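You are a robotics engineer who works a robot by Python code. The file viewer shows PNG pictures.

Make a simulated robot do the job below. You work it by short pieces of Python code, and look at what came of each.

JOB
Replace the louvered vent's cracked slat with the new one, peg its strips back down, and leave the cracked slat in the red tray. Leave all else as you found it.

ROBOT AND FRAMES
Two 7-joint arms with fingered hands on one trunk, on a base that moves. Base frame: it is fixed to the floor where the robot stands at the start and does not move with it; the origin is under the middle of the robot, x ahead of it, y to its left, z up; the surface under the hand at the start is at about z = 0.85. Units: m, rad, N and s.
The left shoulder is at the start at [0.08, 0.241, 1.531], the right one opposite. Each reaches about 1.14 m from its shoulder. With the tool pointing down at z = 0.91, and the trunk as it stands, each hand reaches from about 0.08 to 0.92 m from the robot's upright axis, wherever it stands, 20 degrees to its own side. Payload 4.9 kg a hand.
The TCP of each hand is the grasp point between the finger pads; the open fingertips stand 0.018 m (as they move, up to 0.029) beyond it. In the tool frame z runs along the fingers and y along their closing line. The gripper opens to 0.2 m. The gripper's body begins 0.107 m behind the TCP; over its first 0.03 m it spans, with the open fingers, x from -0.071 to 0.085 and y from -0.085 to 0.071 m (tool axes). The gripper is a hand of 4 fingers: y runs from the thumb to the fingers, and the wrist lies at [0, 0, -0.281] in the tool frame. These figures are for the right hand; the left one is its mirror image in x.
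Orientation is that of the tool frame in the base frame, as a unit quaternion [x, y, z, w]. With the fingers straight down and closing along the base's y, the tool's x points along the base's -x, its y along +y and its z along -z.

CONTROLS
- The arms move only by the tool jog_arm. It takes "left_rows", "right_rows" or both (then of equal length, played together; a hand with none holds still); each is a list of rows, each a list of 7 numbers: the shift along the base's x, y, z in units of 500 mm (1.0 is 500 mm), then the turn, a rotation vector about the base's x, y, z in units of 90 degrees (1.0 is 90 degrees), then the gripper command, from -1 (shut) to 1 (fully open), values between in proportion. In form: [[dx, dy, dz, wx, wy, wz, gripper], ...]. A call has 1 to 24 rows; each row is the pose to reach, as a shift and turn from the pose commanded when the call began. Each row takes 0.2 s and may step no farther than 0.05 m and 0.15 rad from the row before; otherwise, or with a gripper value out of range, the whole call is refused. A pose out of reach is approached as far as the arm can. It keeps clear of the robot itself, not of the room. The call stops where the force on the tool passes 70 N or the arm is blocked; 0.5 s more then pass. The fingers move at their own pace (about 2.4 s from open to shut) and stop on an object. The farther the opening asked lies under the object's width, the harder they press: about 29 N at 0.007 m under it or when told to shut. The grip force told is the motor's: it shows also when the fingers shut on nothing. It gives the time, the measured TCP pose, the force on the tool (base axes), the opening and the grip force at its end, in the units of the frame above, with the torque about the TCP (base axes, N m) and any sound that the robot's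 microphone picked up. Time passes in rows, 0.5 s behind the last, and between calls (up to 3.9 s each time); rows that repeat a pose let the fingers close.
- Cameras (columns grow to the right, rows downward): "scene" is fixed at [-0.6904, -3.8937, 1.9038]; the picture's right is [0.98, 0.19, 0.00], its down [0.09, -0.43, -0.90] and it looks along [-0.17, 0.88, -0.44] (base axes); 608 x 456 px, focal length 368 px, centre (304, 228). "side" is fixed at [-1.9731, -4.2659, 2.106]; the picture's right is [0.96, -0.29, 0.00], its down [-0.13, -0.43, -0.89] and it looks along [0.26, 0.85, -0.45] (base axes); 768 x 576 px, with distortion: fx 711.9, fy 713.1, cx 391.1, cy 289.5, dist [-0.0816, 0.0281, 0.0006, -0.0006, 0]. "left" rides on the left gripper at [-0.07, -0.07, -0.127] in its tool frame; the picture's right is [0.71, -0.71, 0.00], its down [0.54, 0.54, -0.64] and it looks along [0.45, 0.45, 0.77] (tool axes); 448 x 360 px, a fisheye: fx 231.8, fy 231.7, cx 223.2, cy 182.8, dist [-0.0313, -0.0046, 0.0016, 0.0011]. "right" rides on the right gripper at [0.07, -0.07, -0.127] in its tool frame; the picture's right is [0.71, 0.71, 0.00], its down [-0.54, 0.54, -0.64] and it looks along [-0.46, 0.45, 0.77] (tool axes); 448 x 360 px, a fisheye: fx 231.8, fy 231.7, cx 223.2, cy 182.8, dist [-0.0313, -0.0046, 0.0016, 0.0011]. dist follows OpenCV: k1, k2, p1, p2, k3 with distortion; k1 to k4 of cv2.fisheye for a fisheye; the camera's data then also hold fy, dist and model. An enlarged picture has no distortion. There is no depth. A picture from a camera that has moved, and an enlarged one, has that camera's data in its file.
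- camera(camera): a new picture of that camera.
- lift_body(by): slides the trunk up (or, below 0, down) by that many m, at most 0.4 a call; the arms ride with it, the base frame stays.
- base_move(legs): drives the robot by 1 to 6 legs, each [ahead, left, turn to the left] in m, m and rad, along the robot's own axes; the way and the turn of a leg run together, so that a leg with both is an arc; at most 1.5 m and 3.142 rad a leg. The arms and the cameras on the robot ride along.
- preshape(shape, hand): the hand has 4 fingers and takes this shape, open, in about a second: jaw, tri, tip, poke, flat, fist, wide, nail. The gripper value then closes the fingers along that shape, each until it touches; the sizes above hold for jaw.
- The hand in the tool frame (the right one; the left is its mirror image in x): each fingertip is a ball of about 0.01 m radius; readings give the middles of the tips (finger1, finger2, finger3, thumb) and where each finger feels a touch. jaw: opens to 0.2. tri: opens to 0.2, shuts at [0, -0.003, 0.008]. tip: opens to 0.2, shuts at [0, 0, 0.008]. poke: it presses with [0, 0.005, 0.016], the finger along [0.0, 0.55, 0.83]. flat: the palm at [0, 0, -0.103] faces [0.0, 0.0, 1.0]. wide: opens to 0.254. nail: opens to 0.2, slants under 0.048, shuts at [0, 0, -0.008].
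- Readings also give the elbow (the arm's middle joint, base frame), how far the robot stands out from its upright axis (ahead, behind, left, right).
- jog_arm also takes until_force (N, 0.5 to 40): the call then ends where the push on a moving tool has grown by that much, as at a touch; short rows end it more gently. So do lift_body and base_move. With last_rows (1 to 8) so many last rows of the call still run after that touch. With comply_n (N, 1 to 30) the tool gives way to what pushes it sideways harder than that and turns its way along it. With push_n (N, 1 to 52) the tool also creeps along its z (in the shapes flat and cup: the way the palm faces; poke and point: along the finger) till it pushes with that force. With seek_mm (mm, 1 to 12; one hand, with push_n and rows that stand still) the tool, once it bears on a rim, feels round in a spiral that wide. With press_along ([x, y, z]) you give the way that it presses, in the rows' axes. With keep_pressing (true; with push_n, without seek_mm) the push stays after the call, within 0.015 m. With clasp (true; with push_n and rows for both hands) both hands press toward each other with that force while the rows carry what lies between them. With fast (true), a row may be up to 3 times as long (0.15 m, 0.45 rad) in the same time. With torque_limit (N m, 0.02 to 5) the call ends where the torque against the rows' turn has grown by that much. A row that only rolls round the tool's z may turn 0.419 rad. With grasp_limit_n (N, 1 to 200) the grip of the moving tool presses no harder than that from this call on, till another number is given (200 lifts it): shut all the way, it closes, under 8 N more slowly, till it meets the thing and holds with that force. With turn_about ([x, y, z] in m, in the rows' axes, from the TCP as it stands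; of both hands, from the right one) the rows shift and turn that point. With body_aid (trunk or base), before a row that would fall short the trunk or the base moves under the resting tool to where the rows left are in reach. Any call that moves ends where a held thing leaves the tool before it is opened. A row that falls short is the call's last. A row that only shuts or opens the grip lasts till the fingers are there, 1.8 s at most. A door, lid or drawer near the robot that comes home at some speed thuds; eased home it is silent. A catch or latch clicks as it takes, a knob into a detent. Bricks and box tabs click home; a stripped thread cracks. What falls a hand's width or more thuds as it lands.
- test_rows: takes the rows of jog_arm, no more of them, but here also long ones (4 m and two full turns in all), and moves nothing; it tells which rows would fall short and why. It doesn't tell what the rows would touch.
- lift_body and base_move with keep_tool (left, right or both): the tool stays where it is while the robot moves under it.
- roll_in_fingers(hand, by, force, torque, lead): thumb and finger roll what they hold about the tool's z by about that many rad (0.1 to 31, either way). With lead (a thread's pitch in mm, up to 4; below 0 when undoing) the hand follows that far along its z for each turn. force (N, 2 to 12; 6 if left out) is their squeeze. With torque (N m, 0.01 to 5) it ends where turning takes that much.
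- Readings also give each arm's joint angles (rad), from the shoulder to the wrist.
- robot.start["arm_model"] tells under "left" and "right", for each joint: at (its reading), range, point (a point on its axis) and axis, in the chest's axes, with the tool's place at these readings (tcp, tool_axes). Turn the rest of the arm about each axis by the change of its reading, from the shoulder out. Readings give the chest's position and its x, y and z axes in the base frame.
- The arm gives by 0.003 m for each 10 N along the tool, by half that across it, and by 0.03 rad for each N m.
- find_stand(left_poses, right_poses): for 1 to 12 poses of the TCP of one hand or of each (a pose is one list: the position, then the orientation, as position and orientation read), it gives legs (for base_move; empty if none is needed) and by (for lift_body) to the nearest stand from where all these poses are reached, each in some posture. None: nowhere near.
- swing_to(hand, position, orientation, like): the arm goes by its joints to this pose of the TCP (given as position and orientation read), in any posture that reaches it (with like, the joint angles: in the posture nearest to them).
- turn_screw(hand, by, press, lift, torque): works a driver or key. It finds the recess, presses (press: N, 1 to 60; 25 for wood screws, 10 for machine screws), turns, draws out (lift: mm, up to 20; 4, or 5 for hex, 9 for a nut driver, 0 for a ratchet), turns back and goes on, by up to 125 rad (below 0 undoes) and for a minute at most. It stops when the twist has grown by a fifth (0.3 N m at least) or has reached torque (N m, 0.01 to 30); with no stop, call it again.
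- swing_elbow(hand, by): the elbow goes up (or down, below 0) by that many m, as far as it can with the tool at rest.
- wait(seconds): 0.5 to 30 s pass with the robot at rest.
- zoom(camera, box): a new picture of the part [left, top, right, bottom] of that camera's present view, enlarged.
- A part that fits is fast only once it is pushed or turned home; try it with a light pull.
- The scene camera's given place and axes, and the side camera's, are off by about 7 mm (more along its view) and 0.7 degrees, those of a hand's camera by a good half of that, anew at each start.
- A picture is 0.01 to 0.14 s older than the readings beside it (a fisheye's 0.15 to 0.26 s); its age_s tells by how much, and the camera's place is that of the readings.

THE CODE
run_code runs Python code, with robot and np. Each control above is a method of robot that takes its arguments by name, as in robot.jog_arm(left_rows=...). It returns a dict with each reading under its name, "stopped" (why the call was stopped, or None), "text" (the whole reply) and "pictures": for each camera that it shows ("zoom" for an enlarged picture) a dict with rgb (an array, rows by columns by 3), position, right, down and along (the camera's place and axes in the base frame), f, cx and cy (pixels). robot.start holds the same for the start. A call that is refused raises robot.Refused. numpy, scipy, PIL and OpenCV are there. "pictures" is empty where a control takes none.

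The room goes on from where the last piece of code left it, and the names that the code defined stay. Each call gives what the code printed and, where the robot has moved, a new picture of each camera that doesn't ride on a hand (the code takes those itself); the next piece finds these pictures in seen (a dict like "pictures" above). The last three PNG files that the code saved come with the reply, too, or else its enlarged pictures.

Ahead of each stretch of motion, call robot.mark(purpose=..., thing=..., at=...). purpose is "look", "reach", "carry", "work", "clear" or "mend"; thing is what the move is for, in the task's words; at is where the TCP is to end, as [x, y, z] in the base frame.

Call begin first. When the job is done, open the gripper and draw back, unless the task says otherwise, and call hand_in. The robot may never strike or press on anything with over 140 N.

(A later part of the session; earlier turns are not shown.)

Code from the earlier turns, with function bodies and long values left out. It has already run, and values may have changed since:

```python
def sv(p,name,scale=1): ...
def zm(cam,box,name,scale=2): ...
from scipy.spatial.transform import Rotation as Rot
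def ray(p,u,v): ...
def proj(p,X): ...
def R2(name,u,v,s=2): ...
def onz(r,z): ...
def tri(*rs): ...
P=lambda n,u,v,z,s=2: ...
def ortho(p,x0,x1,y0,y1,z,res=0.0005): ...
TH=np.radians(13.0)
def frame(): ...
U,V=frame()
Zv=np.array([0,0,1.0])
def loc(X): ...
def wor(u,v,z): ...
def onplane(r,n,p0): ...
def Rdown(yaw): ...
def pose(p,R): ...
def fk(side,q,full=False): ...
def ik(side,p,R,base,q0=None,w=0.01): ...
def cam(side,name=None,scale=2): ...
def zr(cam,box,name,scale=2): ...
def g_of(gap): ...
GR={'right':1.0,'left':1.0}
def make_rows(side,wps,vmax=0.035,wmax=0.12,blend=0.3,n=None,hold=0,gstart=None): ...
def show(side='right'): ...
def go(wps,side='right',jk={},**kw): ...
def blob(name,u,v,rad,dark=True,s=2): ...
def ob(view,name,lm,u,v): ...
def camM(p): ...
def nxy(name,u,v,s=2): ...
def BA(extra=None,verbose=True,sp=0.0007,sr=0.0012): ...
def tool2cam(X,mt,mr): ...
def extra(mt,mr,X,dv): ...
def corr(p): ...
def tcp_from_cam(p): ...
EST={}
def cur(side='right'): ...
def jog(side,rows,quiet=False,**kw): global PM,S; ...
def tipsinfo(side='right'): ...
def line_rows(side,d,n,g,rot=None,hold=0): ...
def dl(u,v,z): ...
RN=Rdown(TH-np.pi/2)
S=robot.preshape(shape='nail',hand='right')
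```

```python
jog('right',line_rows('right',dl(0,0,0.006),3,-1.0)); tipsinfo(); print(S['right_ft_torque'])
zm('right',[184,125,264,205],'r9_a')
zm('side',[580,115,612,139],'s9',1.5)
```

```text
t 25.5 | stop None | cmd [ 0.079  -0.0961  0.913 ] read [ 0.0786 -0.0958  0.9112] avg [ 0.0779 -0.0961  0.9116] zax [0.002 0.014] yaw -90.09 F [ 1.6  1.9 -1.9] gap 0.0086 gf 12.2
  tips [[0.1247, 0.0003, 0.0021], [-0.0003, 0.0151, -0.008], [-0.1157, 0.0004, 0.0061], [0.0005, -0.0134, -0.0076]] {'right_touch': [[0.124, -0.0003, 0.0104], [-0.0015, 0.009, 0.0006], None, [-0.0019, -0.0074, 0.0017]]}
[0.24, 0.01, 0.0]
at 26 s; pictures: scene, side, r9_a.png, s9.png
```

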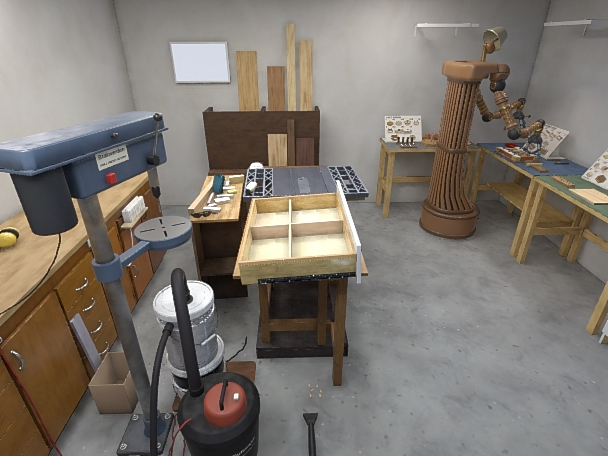

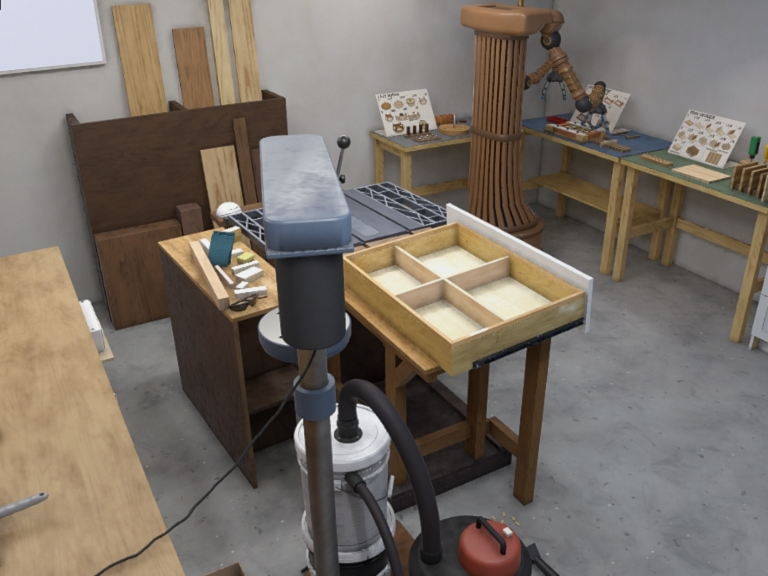

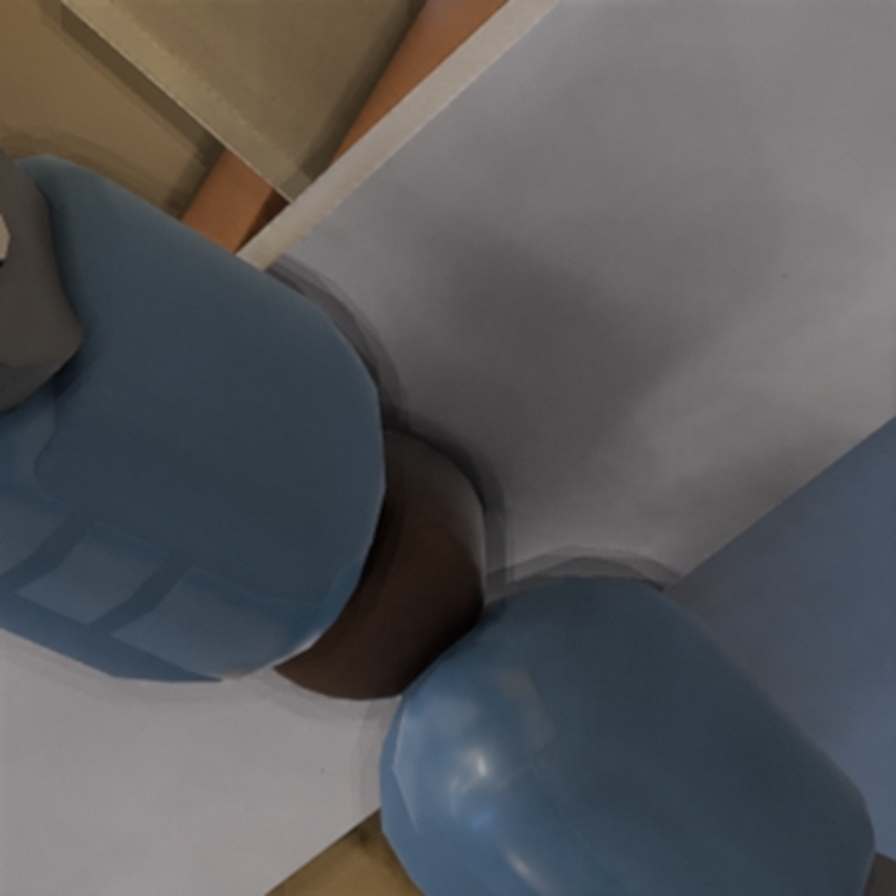

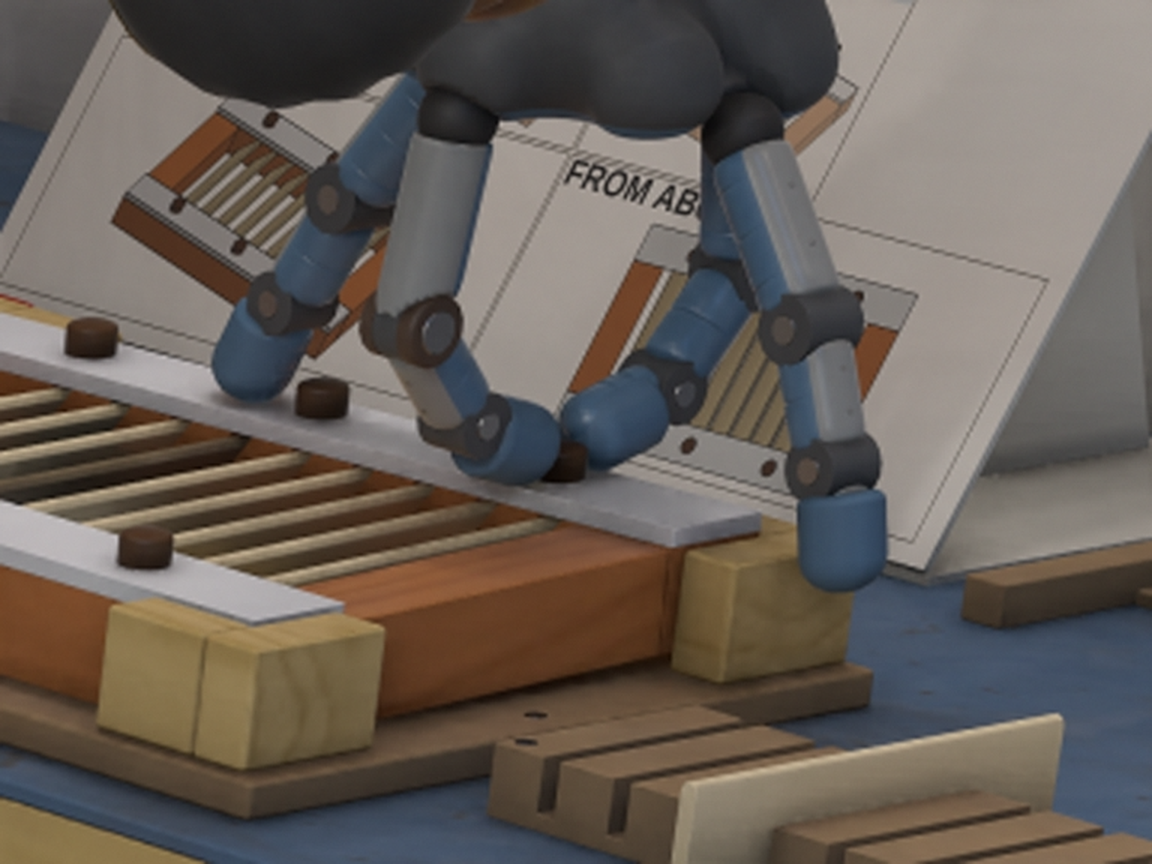

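```python
robot.mark(purpose='mend',thing='louvered vent',at=list(wor(0.079,-0.096,0.9055)))
jog('right',line_rows('right',dl(0,0,-0.0075),4,-1.0)); tipsinfo(); print(S['right_ft_torque'])
robot.mark(purpose='reach',thing='far strip',at=list(wor(0.08,0.07,0.915)))
S=robot.preshape(shape='poke',hand='left'); tipsinfo('left'); print(S['left_finger_gap'])
zm('side',[580,115,612,139],'s10',1.5)
zm('side',[535,70,583,106],'s10b',1.5)
cam('left','L10')
```

```text
t 26.5 | stop None | cmd [ 0.079  -0.0961  0.9055] read [ 0.0794 -0.0958  0.9075] avg [ 0.0788 -0.0961  0.9077] zax [-0.002  0.022] yaw -90.25 F [-0.5 -0.9  5.3] gap 0.0086 gf 12.2
  tips [[0.1247, 0.0003, 0.0021], [-0.0003, 0.0151, -0.008], [-0.1157, 0.0004, 0.0061], [0.0005, -0.0134, -0.0076]] {'right_touch': [[0.1249, -0.0001, 0.0101], [-0.002, 0.0094, 0.0017], None, [-0.003, -0.0064, 0.0011]]}
[0.6, 0.16, 0.02]
  tips [[-0.0311, -0.0002, -0.0333], [0.0003, 0.0323, -0.0359], [0.0307, -0.0001, -0.0342], [0.0001, 0.0054, 0.005]] {'right_touch': [[0.1259, -0.0002, 0.0092], [-0.0019, 0.0084, 0.0017], None, [-0.0018, -0.0068, 0.0006]]}
0.0001
at 28 s; pictures: scene, side, s10.png, s10b.png, L10.png
```

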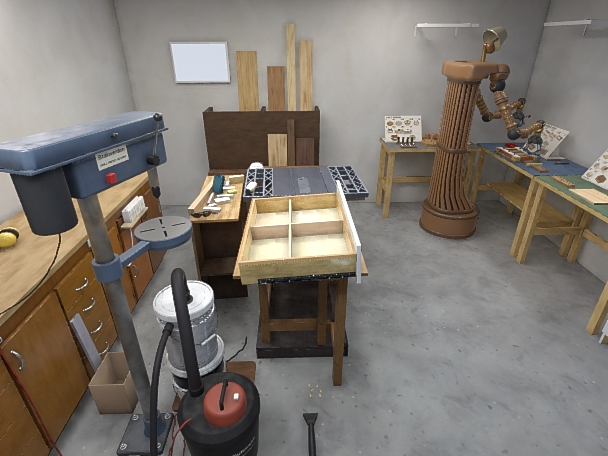

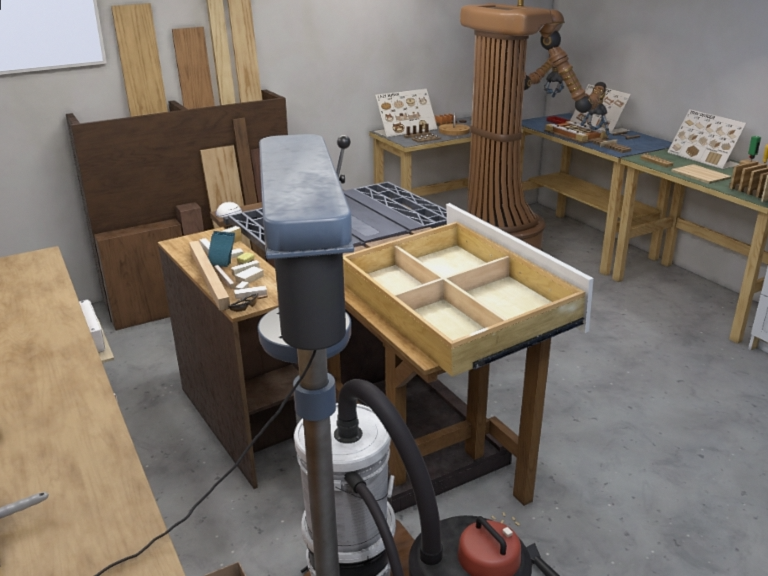

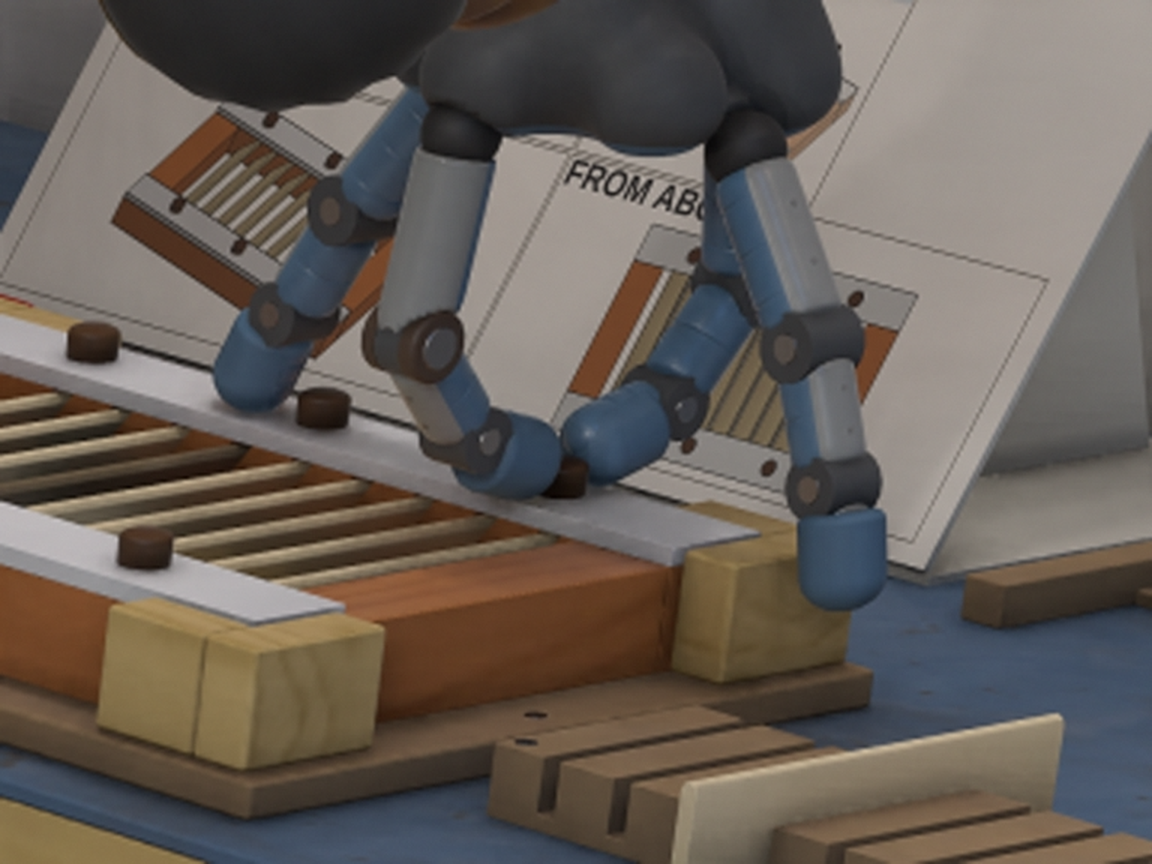

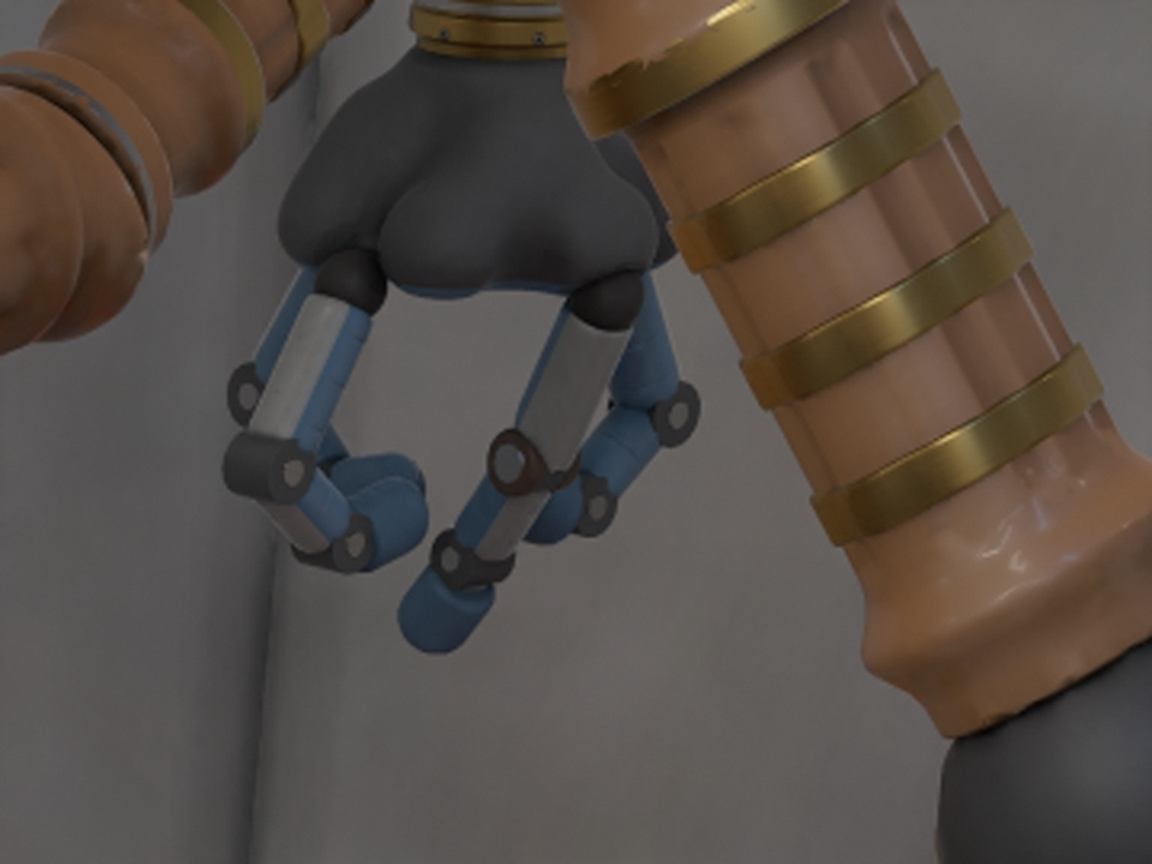

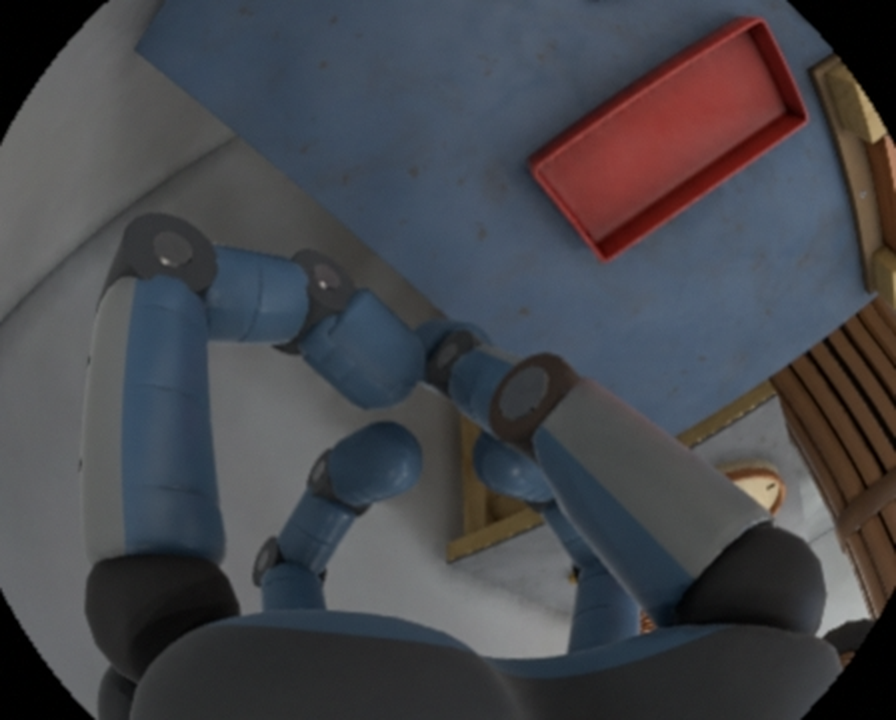

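```python
def Rpoke(yaw,beta):
    # tool y points along the horizontal direction at yaw (from +v), hand body leans that way by beta
    return Rot.from_euler('z',yaw)*Rot.from_rotvec(-U*beta)*Rdown(TH)
TIP=np.array([0,0.005,0.006])
def poke_tcp(H,R): return H+0.01*Zv-R.apply(TIP)
RL=Rpoke(0,np.radians(20))
GR['left']=-1.0
Hh=poke_tcp(wor(0.079,0.072,0.9005),RL)
rows=make_rows('left',[(Hh+dl(0.0,0.08,0.075),RL),(Hh+dl(0,0.004,0.022),RL)],vmax=0.04)
print(len(rows),robot.test_rows(left_rows=rows)['text'])
robot.mark(purpose='reach',thing='far strip',at=list(Hh))
jog('left',rows); tipsinfo('left')
cam('left','L11')
zm('side',[556,100,612,142],'s11',1.5)
zm('right',[300,0,448,130],'r11')
```

```text
13 every row is in reach
left fingertips at the last pose, as now bent (base frame): [[0.781, 0.148, 0.972], [0.744, 0.171, 0.962], [0.721, 0.134, 0.972], [0.753, 0.133, 0.933]]
t 32.2 | stop None | cmd [0.079  0.0734 0.9398] read [0.0774 0.0734 0.9409] avg [0.0774 0.0734 0.9409] zax [ 0.001 -0.339] yaw 0.04 F [ 0.1 -0.4 -0.6] gap 0.0001 gf 0.0
  tips [[-0.0344, -0.0003, -0.0381], [0.0, 0.0342, -0.0374], [0.0334, 0.0, -0.0393], [-0.0004, 0.001, 0.0076]] {'right_touch': [[0.1255, -0.0005, 0.0097], [-0.002, 0.0086, 0.0013], None, [-0.0022, -0.0064, 0.0025]]}
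at 32 s; pictures: scene, side, L11.png, s11.png, r11.png
```

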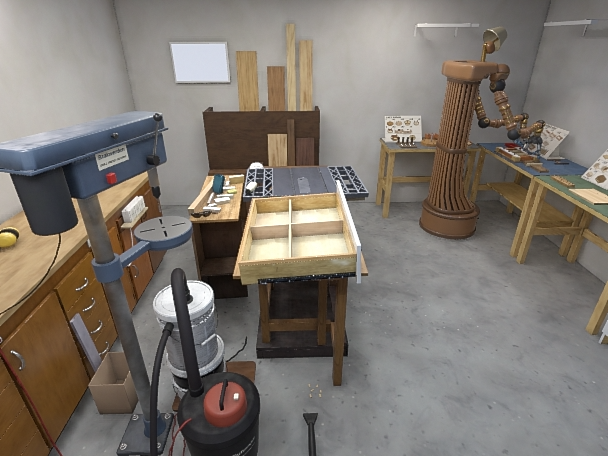

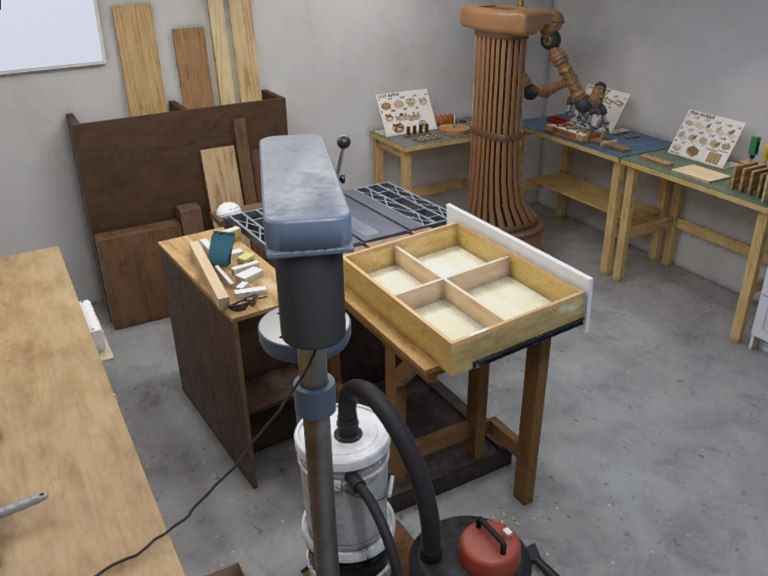

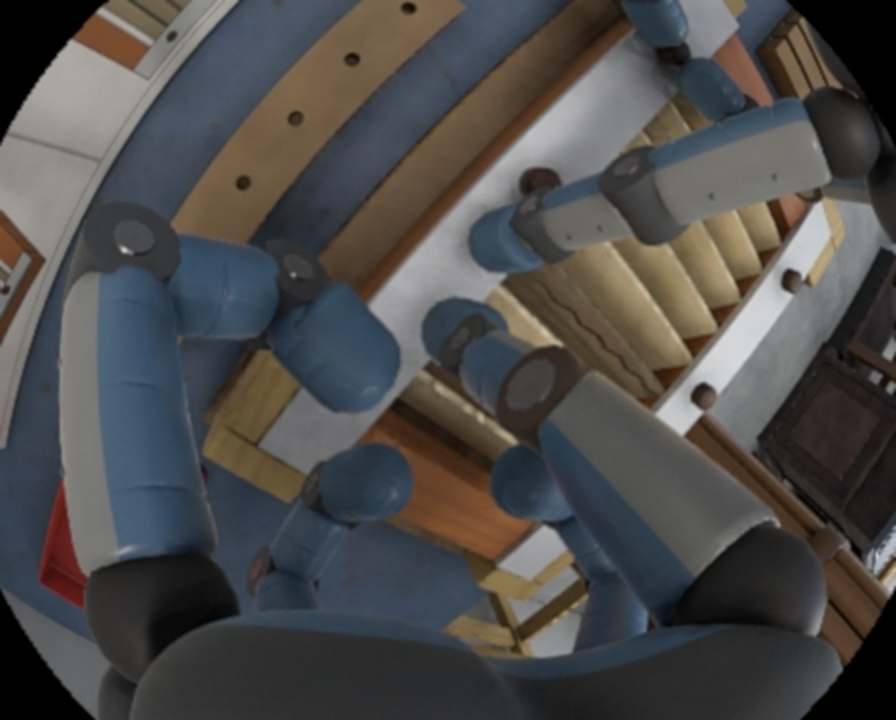

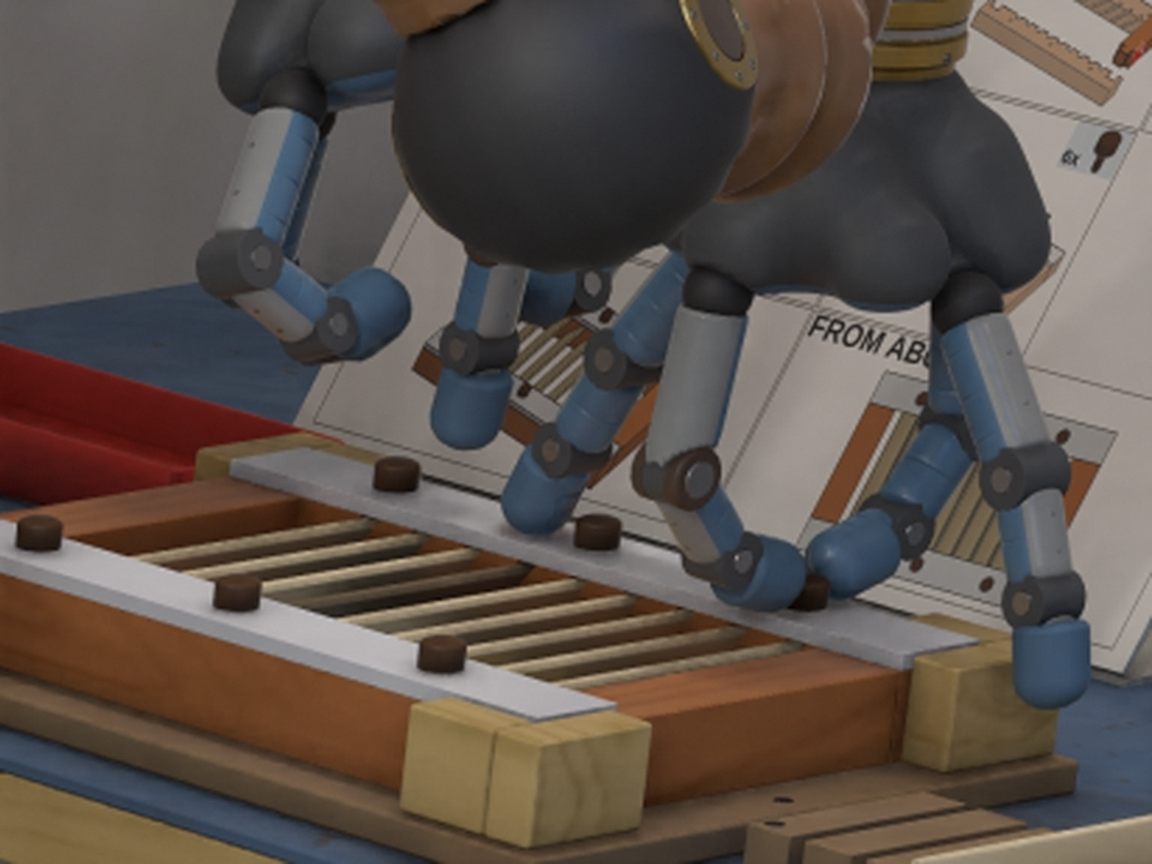

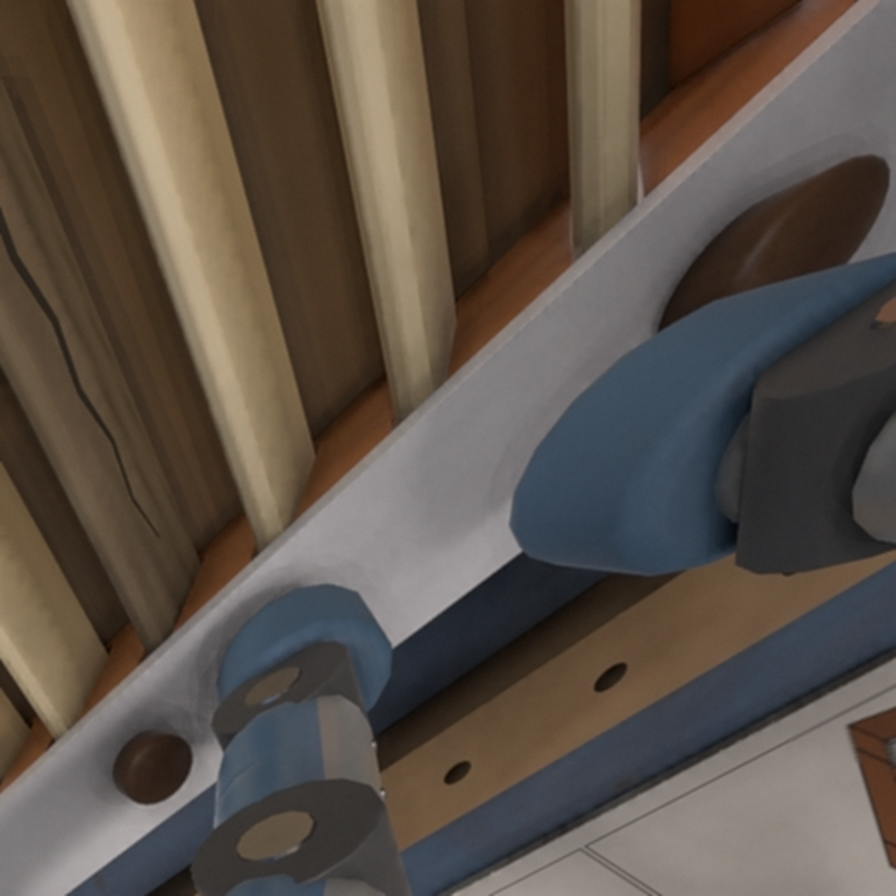

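```python
zm('left',[105,0,235,110],'l11_a'); zm('left',[330,90,440,220],'l11_b'); zm('left',[90,165,290,300],'l11_c')
S_l11=S
robot.mark(purpose='work',thing='far strip',at=list(Hh))
rows=[[float(x) for x in list(dl(0.0005,-0.002*min(i,1),-z)/0.5)+[0,0,0,-1]] for i,z in enumerate([0.005,0.01,0.015,0.019,0.023,0.026,0.029])]
jog('left',rows,until_force=3); tipsinfo('left')
jog('left',[[0,0,0,0,0,0,-1.0]]*6,push_n=28,press_along=[0,0,-1],keep_pressing=True); tipsinfo('left'); print(S['text'])
zm('side',[556,100,612,142],'s12',1.5)
```

```text
t 34.0 | stop stopped in row 6 (left hand): the force on the tool changed by as much as was asked; the commanded pose now lies on the row's line, as far along as the tool got | cmd [0.0795 0.0714 0.9108] read [0.0785 0.0719 0.9171] avg [0.0785 0.0719 0.9171] zax [-0.001 -0.339] yaw 0.06 F [ 0.6  0.6 -0.1] gap 0.0001 gf 0.2
  tips [[-0.0344, -0.0003, -0.0381], [0.0, 0.0342, -0.0374], [0.0334, 0.0, -0.0393], [-0.0004, 0.001, 0.0076]] {'right_touch': [[0.1242, 0.0, 0.0111], [-0.0013, 0.0085, 0.0011], None, [-0.0022, -0.0073, 0.0018]]}
t 35.7 | stop None | cmd [0.0785 0.0719 0.9171] read [0.0783 0.0683 0.9175] avg [0.0783 0.0683 0.9175] zax [ 0.002 -0.347] yaw -0.07 F [-3.5 -2.4 29.6] gap 0.0001 gf 0.0
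  tips [[-0.0344, -0.0003, -0.0381], [0.0, 0.0342, -0.0374], [0.0334, 0.0, -0.0393], [-0.0004, 0.0027, 0.0072]] {'left_mean force': [-2.15, -1.31, 23.91], 'left_touch': [None, None, None, [0.0007, 0.0009, 0.0174]], 'right_mean force': [2.33, 0.14, -0.33], 'right_touch': [[0.1244, 0.0002, 0.0113], [-0.0028, 0.009, 0.0008], None, [-0.0028, -0.0069, 0.0015]]}
t: 35.7
left_position: [0.7549, 0.1252, 0.9175]
left_orientation: [-0.111, 0.978, -0.175, 0.021]
left_ft_force: [-2.9, -3.1, 29.6]
left_mean force: [-2.15, -1.31, 23.91]
left_still pressing with: 28
left_ft_torque: [-0.22, 0.06, 0.02]
left_finger_gap: 0.0001
left_finger_force: 0.0
left_shape: poke
left_fingertips: [[-0.0344, -0.0003, -0.0381], [0.0, 0.0342, -0.0374], [0.0334, 0.0, -0.0393], [-0.0004, 0.0027, 0.0072]]
left_touch: [-, -, -, [0.0007, 0.0009, 0.0174]]
left_joint angles: [-1.333, 0.559, 1.356, 1.606, -0.19, -1.744, 1.504]
left_elbow: [0.3341, 0.1001, 1.1581]
right_position: [0.7929, -0.034, 0.9079]
right_orientation: [0.625, 0.781, 0.008, -0.011]
right_ft_force: [2.8, 0.7, 0.1]
right_mean force: [2.33, 0.14, -0.33]
right_ft_torque: [0.27, 0.0, -0.01]
right_finger_gap: 0.008
right_finger_force: 12.1
right_shape: nail
right_fingertips: [[0.1241, -0.0002, 0.0029], [0.0009, 0.0147, -0.0068], [-0.1157, 0.0004, 0.0061], [0.0005, -0.0134, -0.0076]]
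right_touch: [[0.1244, 0.0002, 0.0113], [-0.0028, 0.009, 0.0008], -, [-0.0028, -0.0069, 0.0015]]
right_joint angles: [1.155, 0.567, -1.587, 1.784, 0.595, -1.724, 0.599]
right_elbow: [0.4946, -0.326, 1.1542]
left joints allow a turn about the tool's z of: [4.887, -2.269]
trunk travel left (down, up): [-0.549, 0.291]
robot x, y, heading: [0.1646, 0.0429, 0.275]
stands out: [0.698, 0.3, 0.339, 0.535]
chest position: [0.1701, 0.0391, 1.5307]
chest axes: [[0.9623, 0.2722, -0.0014], [-0.2722, 0.9623, 0.0018], [0.0018, -0.0014, 1.0]]
at 36 s; pictures: scene, side, l11_b.png, l11_c.png, s12.png
```

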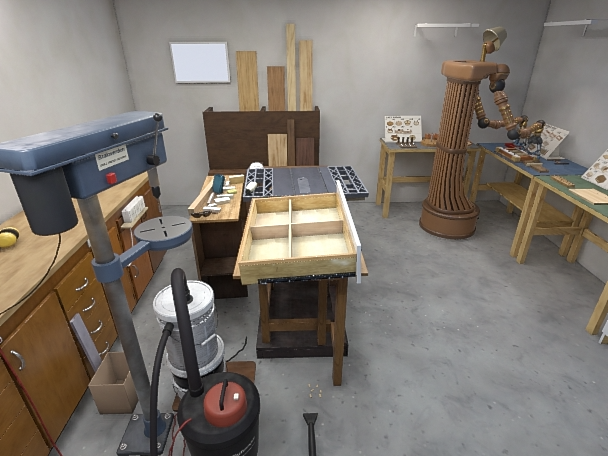

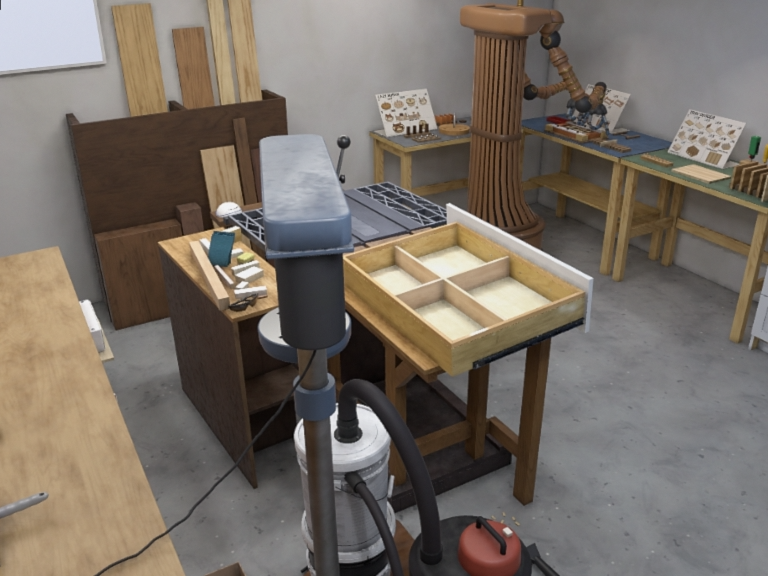

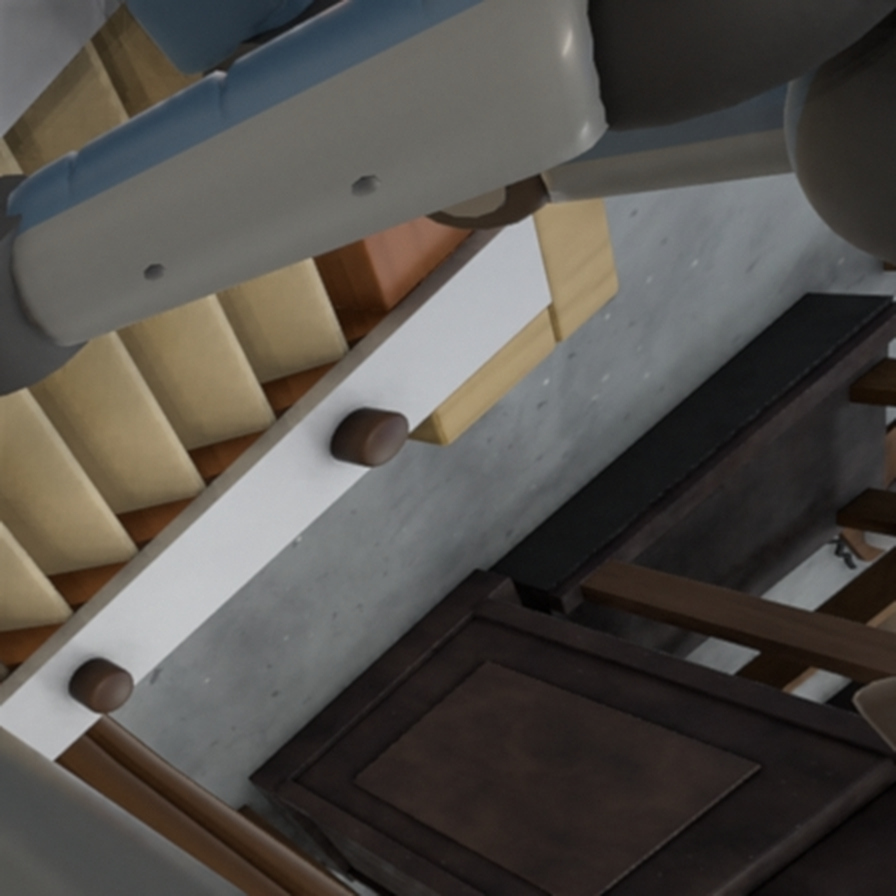

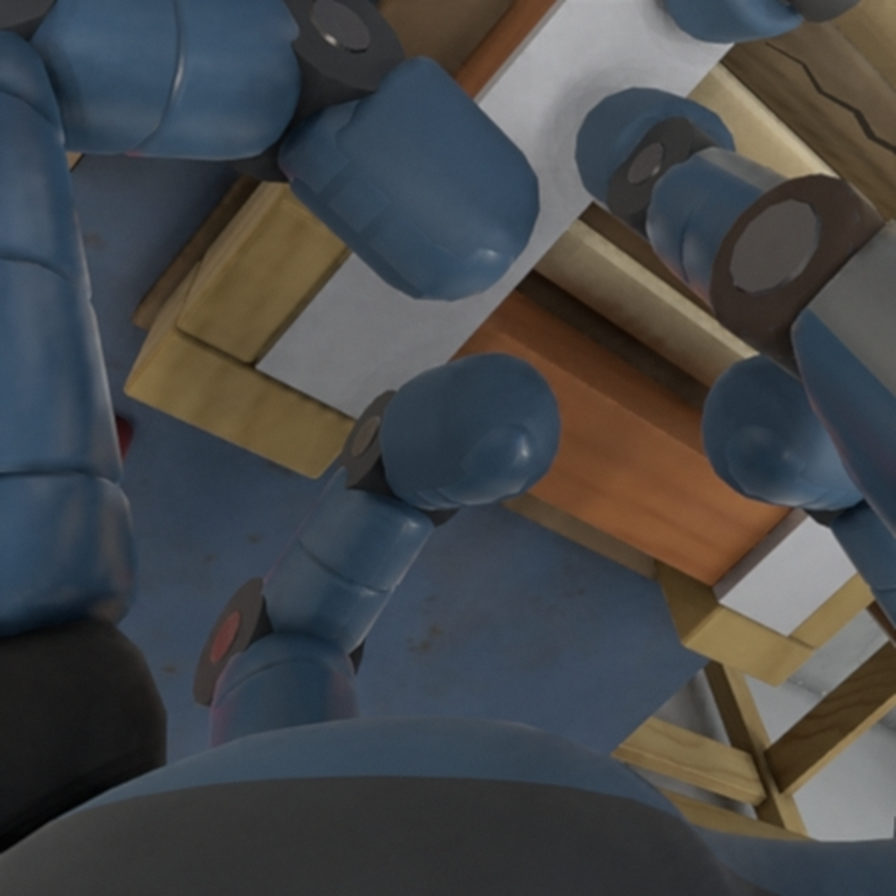

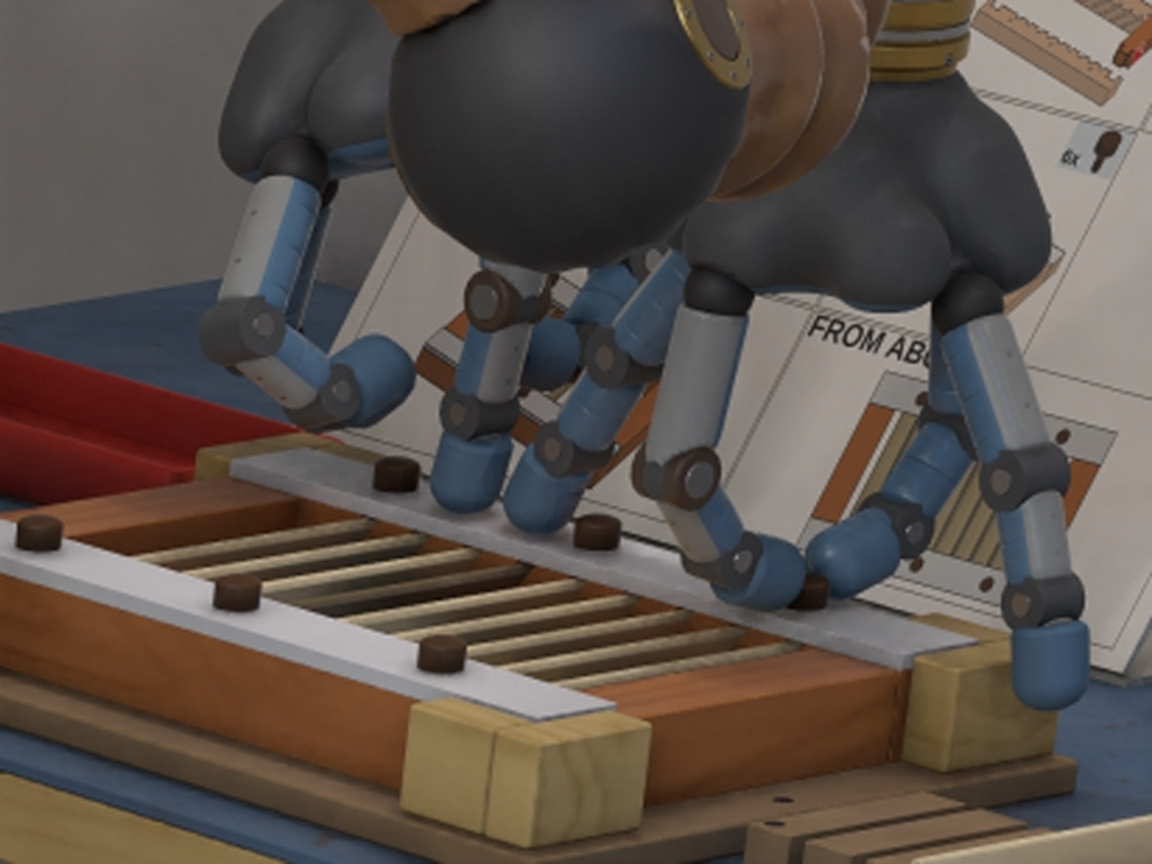

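```python
robot.mark(purpose='work',thing='far right peg',at=list(wor(0.079,-0.096,0.935)))
for i in range(2):
    jog('right',line_rows('right',dl(0,0,0.002),2,-1.0)); tipsinfo(); print(S['right_ft_torque'],S['left_ft_force'])
zm('right',[184,125,264,205],'r13')
zm('side',[580,115,612,139],'s13',1.5)
```

```text
t 36.6 | stop None | cmd [ 0.079  -0.0961  0.9075] read [ 0.0793 -0.0959  0.9081] avg [ 0.079  -0.0959  0.9086] zax [-0.001  0.027] yaw -90.18 F [ 1.2 -0.5 -2.9] gap 0.008 gf 12.1
  tips [[0.1241, -0.0002, 0.0029], [0.0009, 0.0147, -0.0068], [-0.1157, 0.0004, 0.0061], [0.0005, -0.0134, -0.0076]] {'left_touch': [None, None, None, [0.0012, -0.0015, 0.0191]], 'right_touch': [[0.1236, 0.0003, 0.0118], [-0.0021, 0.0093, 0.0006], None, [-0.0025, -0.0065, 0.0006]]}
[0.17, 0.03, -0.03] [-4.0, 1.6, 27.5]
t 37.4 | stop None | cmd [ 0.079  -0.0961  0.9095] read [ 0.078  -0.0956  0.9092] avg [ 0.0784 -0.0956  0.91  ] zax [0.001 0.021] yaw -90.09 F [ 0.4 -0.7 -5.4] gap 0.0075 gf 11.9
  tips [[0.1214, -0.0001, 0.0039], [0.0009, 0.0147, -0.0068], [-0.1157, 0.0004, 0.0061], [0.0005, -0.0134, -0.0076]] {'left_touch': [None, None, None, [0.0008, -0.0013, 0.0189]], 'right_touch': [[0.1226, 0.0011, 0.0131], [-0.0022, 0.0087, 0.002], None, [-0.0013, -0.0071, 0.0006]]}
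[0.04, -0.02, 0.02] [-4.2, 1.6, 27.8]
at 37 s; pictures: scene, side, r13.png, s13.png
```

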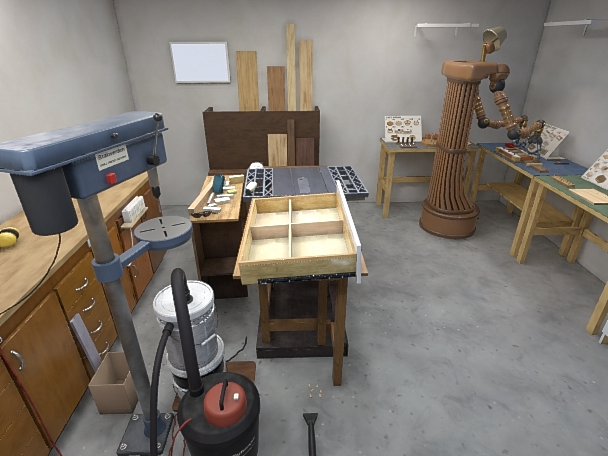

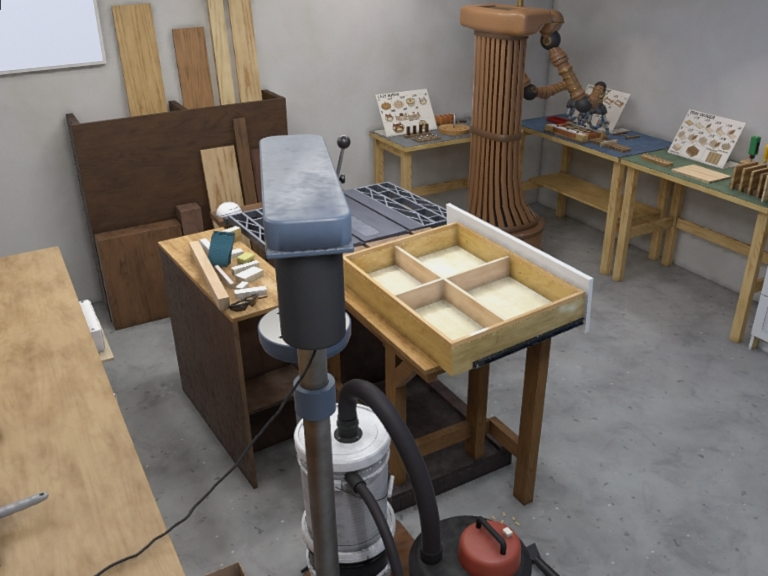

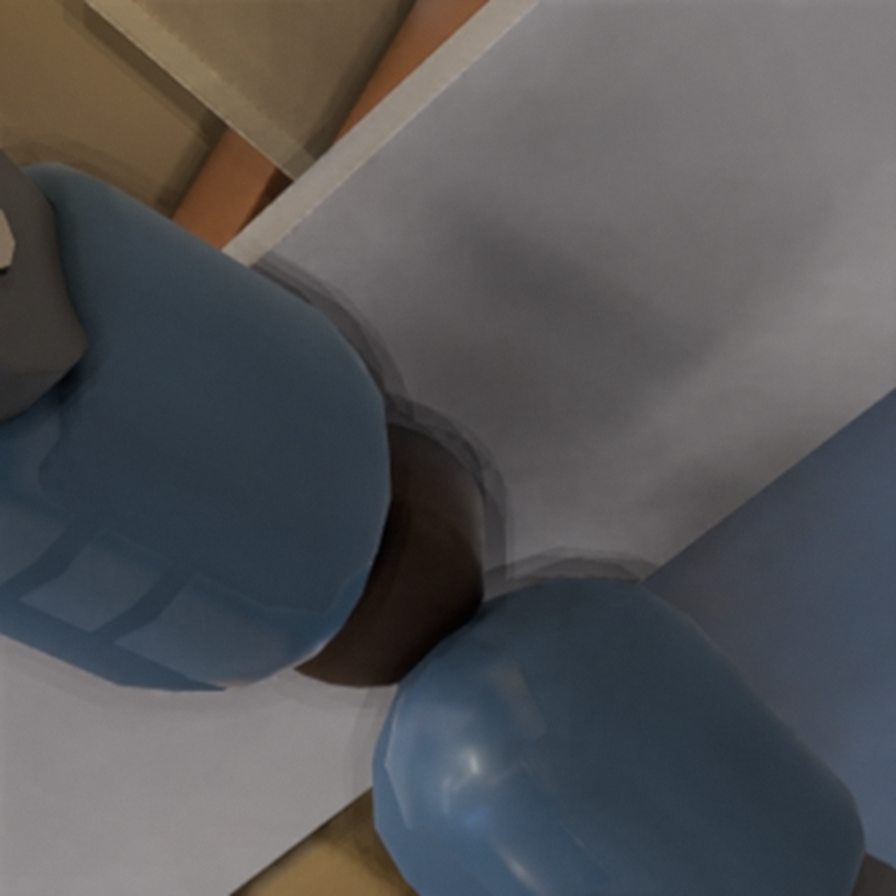

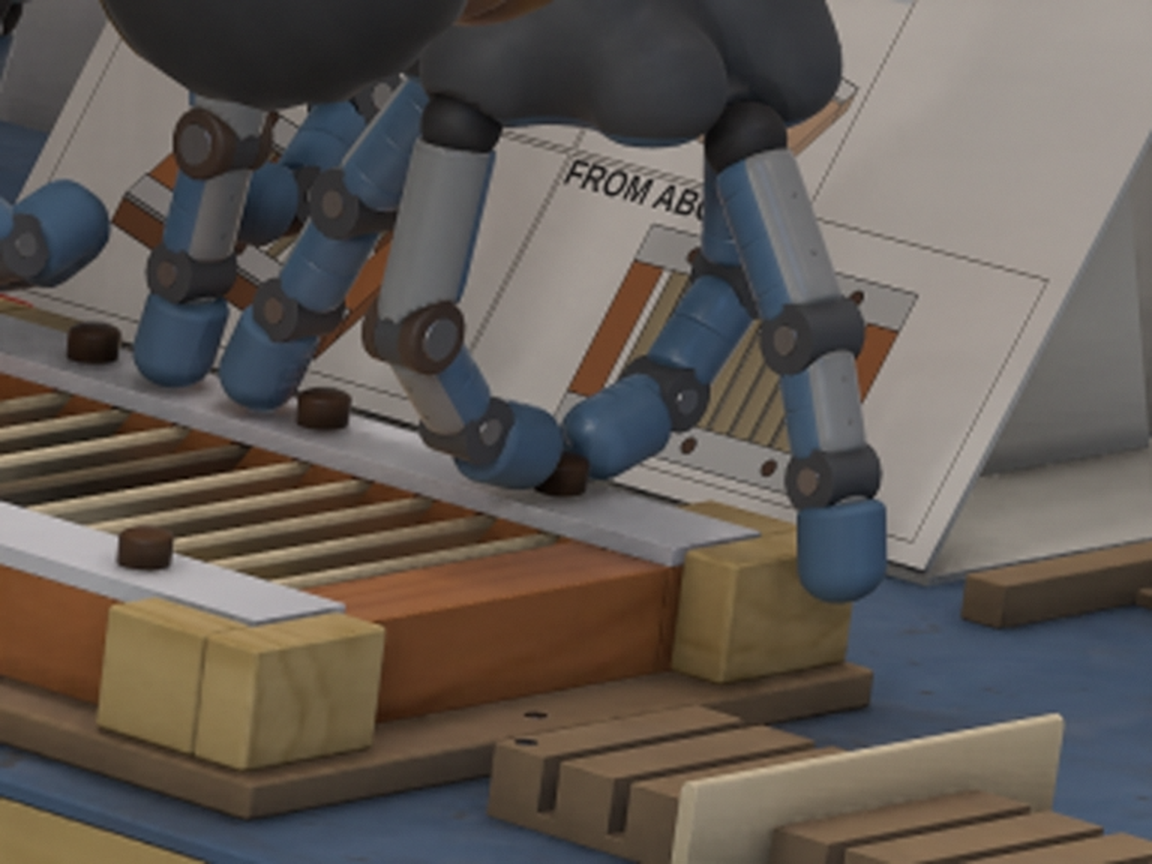

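```python
jog('right',line_rows('right',dl(0,0,0.003),3,-1.0)); tipsinfo(); print(S['right_ft_torque'],S['left_ft_force'])
zm('right',[184,125,264,205],'r14')
zm('side',[580,115,612,139],'s14',1.5)
```

```text
t 38.6 | stop stopped in row 3 (right hand): the held thing left the tool; the commanded pose is now the measured one | cmd [ 0.079  -0.0961  0.9125] read [ 0.0794 -0.0965  0.9139] avg [ 0.0785 -0.0966  0.9145] zax [0.    0.016] yaw -90.34 F [ 0.7 -3.   1.7] gap 0.0002 gf 9.6
  tips [[0.1399, -0.0002, -0.008], [0.0, 0.0079, -0.0058], [-0.1447, 0.0001, -0.0117], [-0.0004, -0.0075, -0.0069]] {'left_touch': [None, None, None, [0.0008, -0.0021, 0.0168]], 'right_touch': [[0.1506, -0.0013, -0.0086], None, None, None]}
[-0.26, -0.04, 0.04] [-2.6, 0.7, 26.2]
at 39 s; pictures: scene, side, r14.png, s14.png
```

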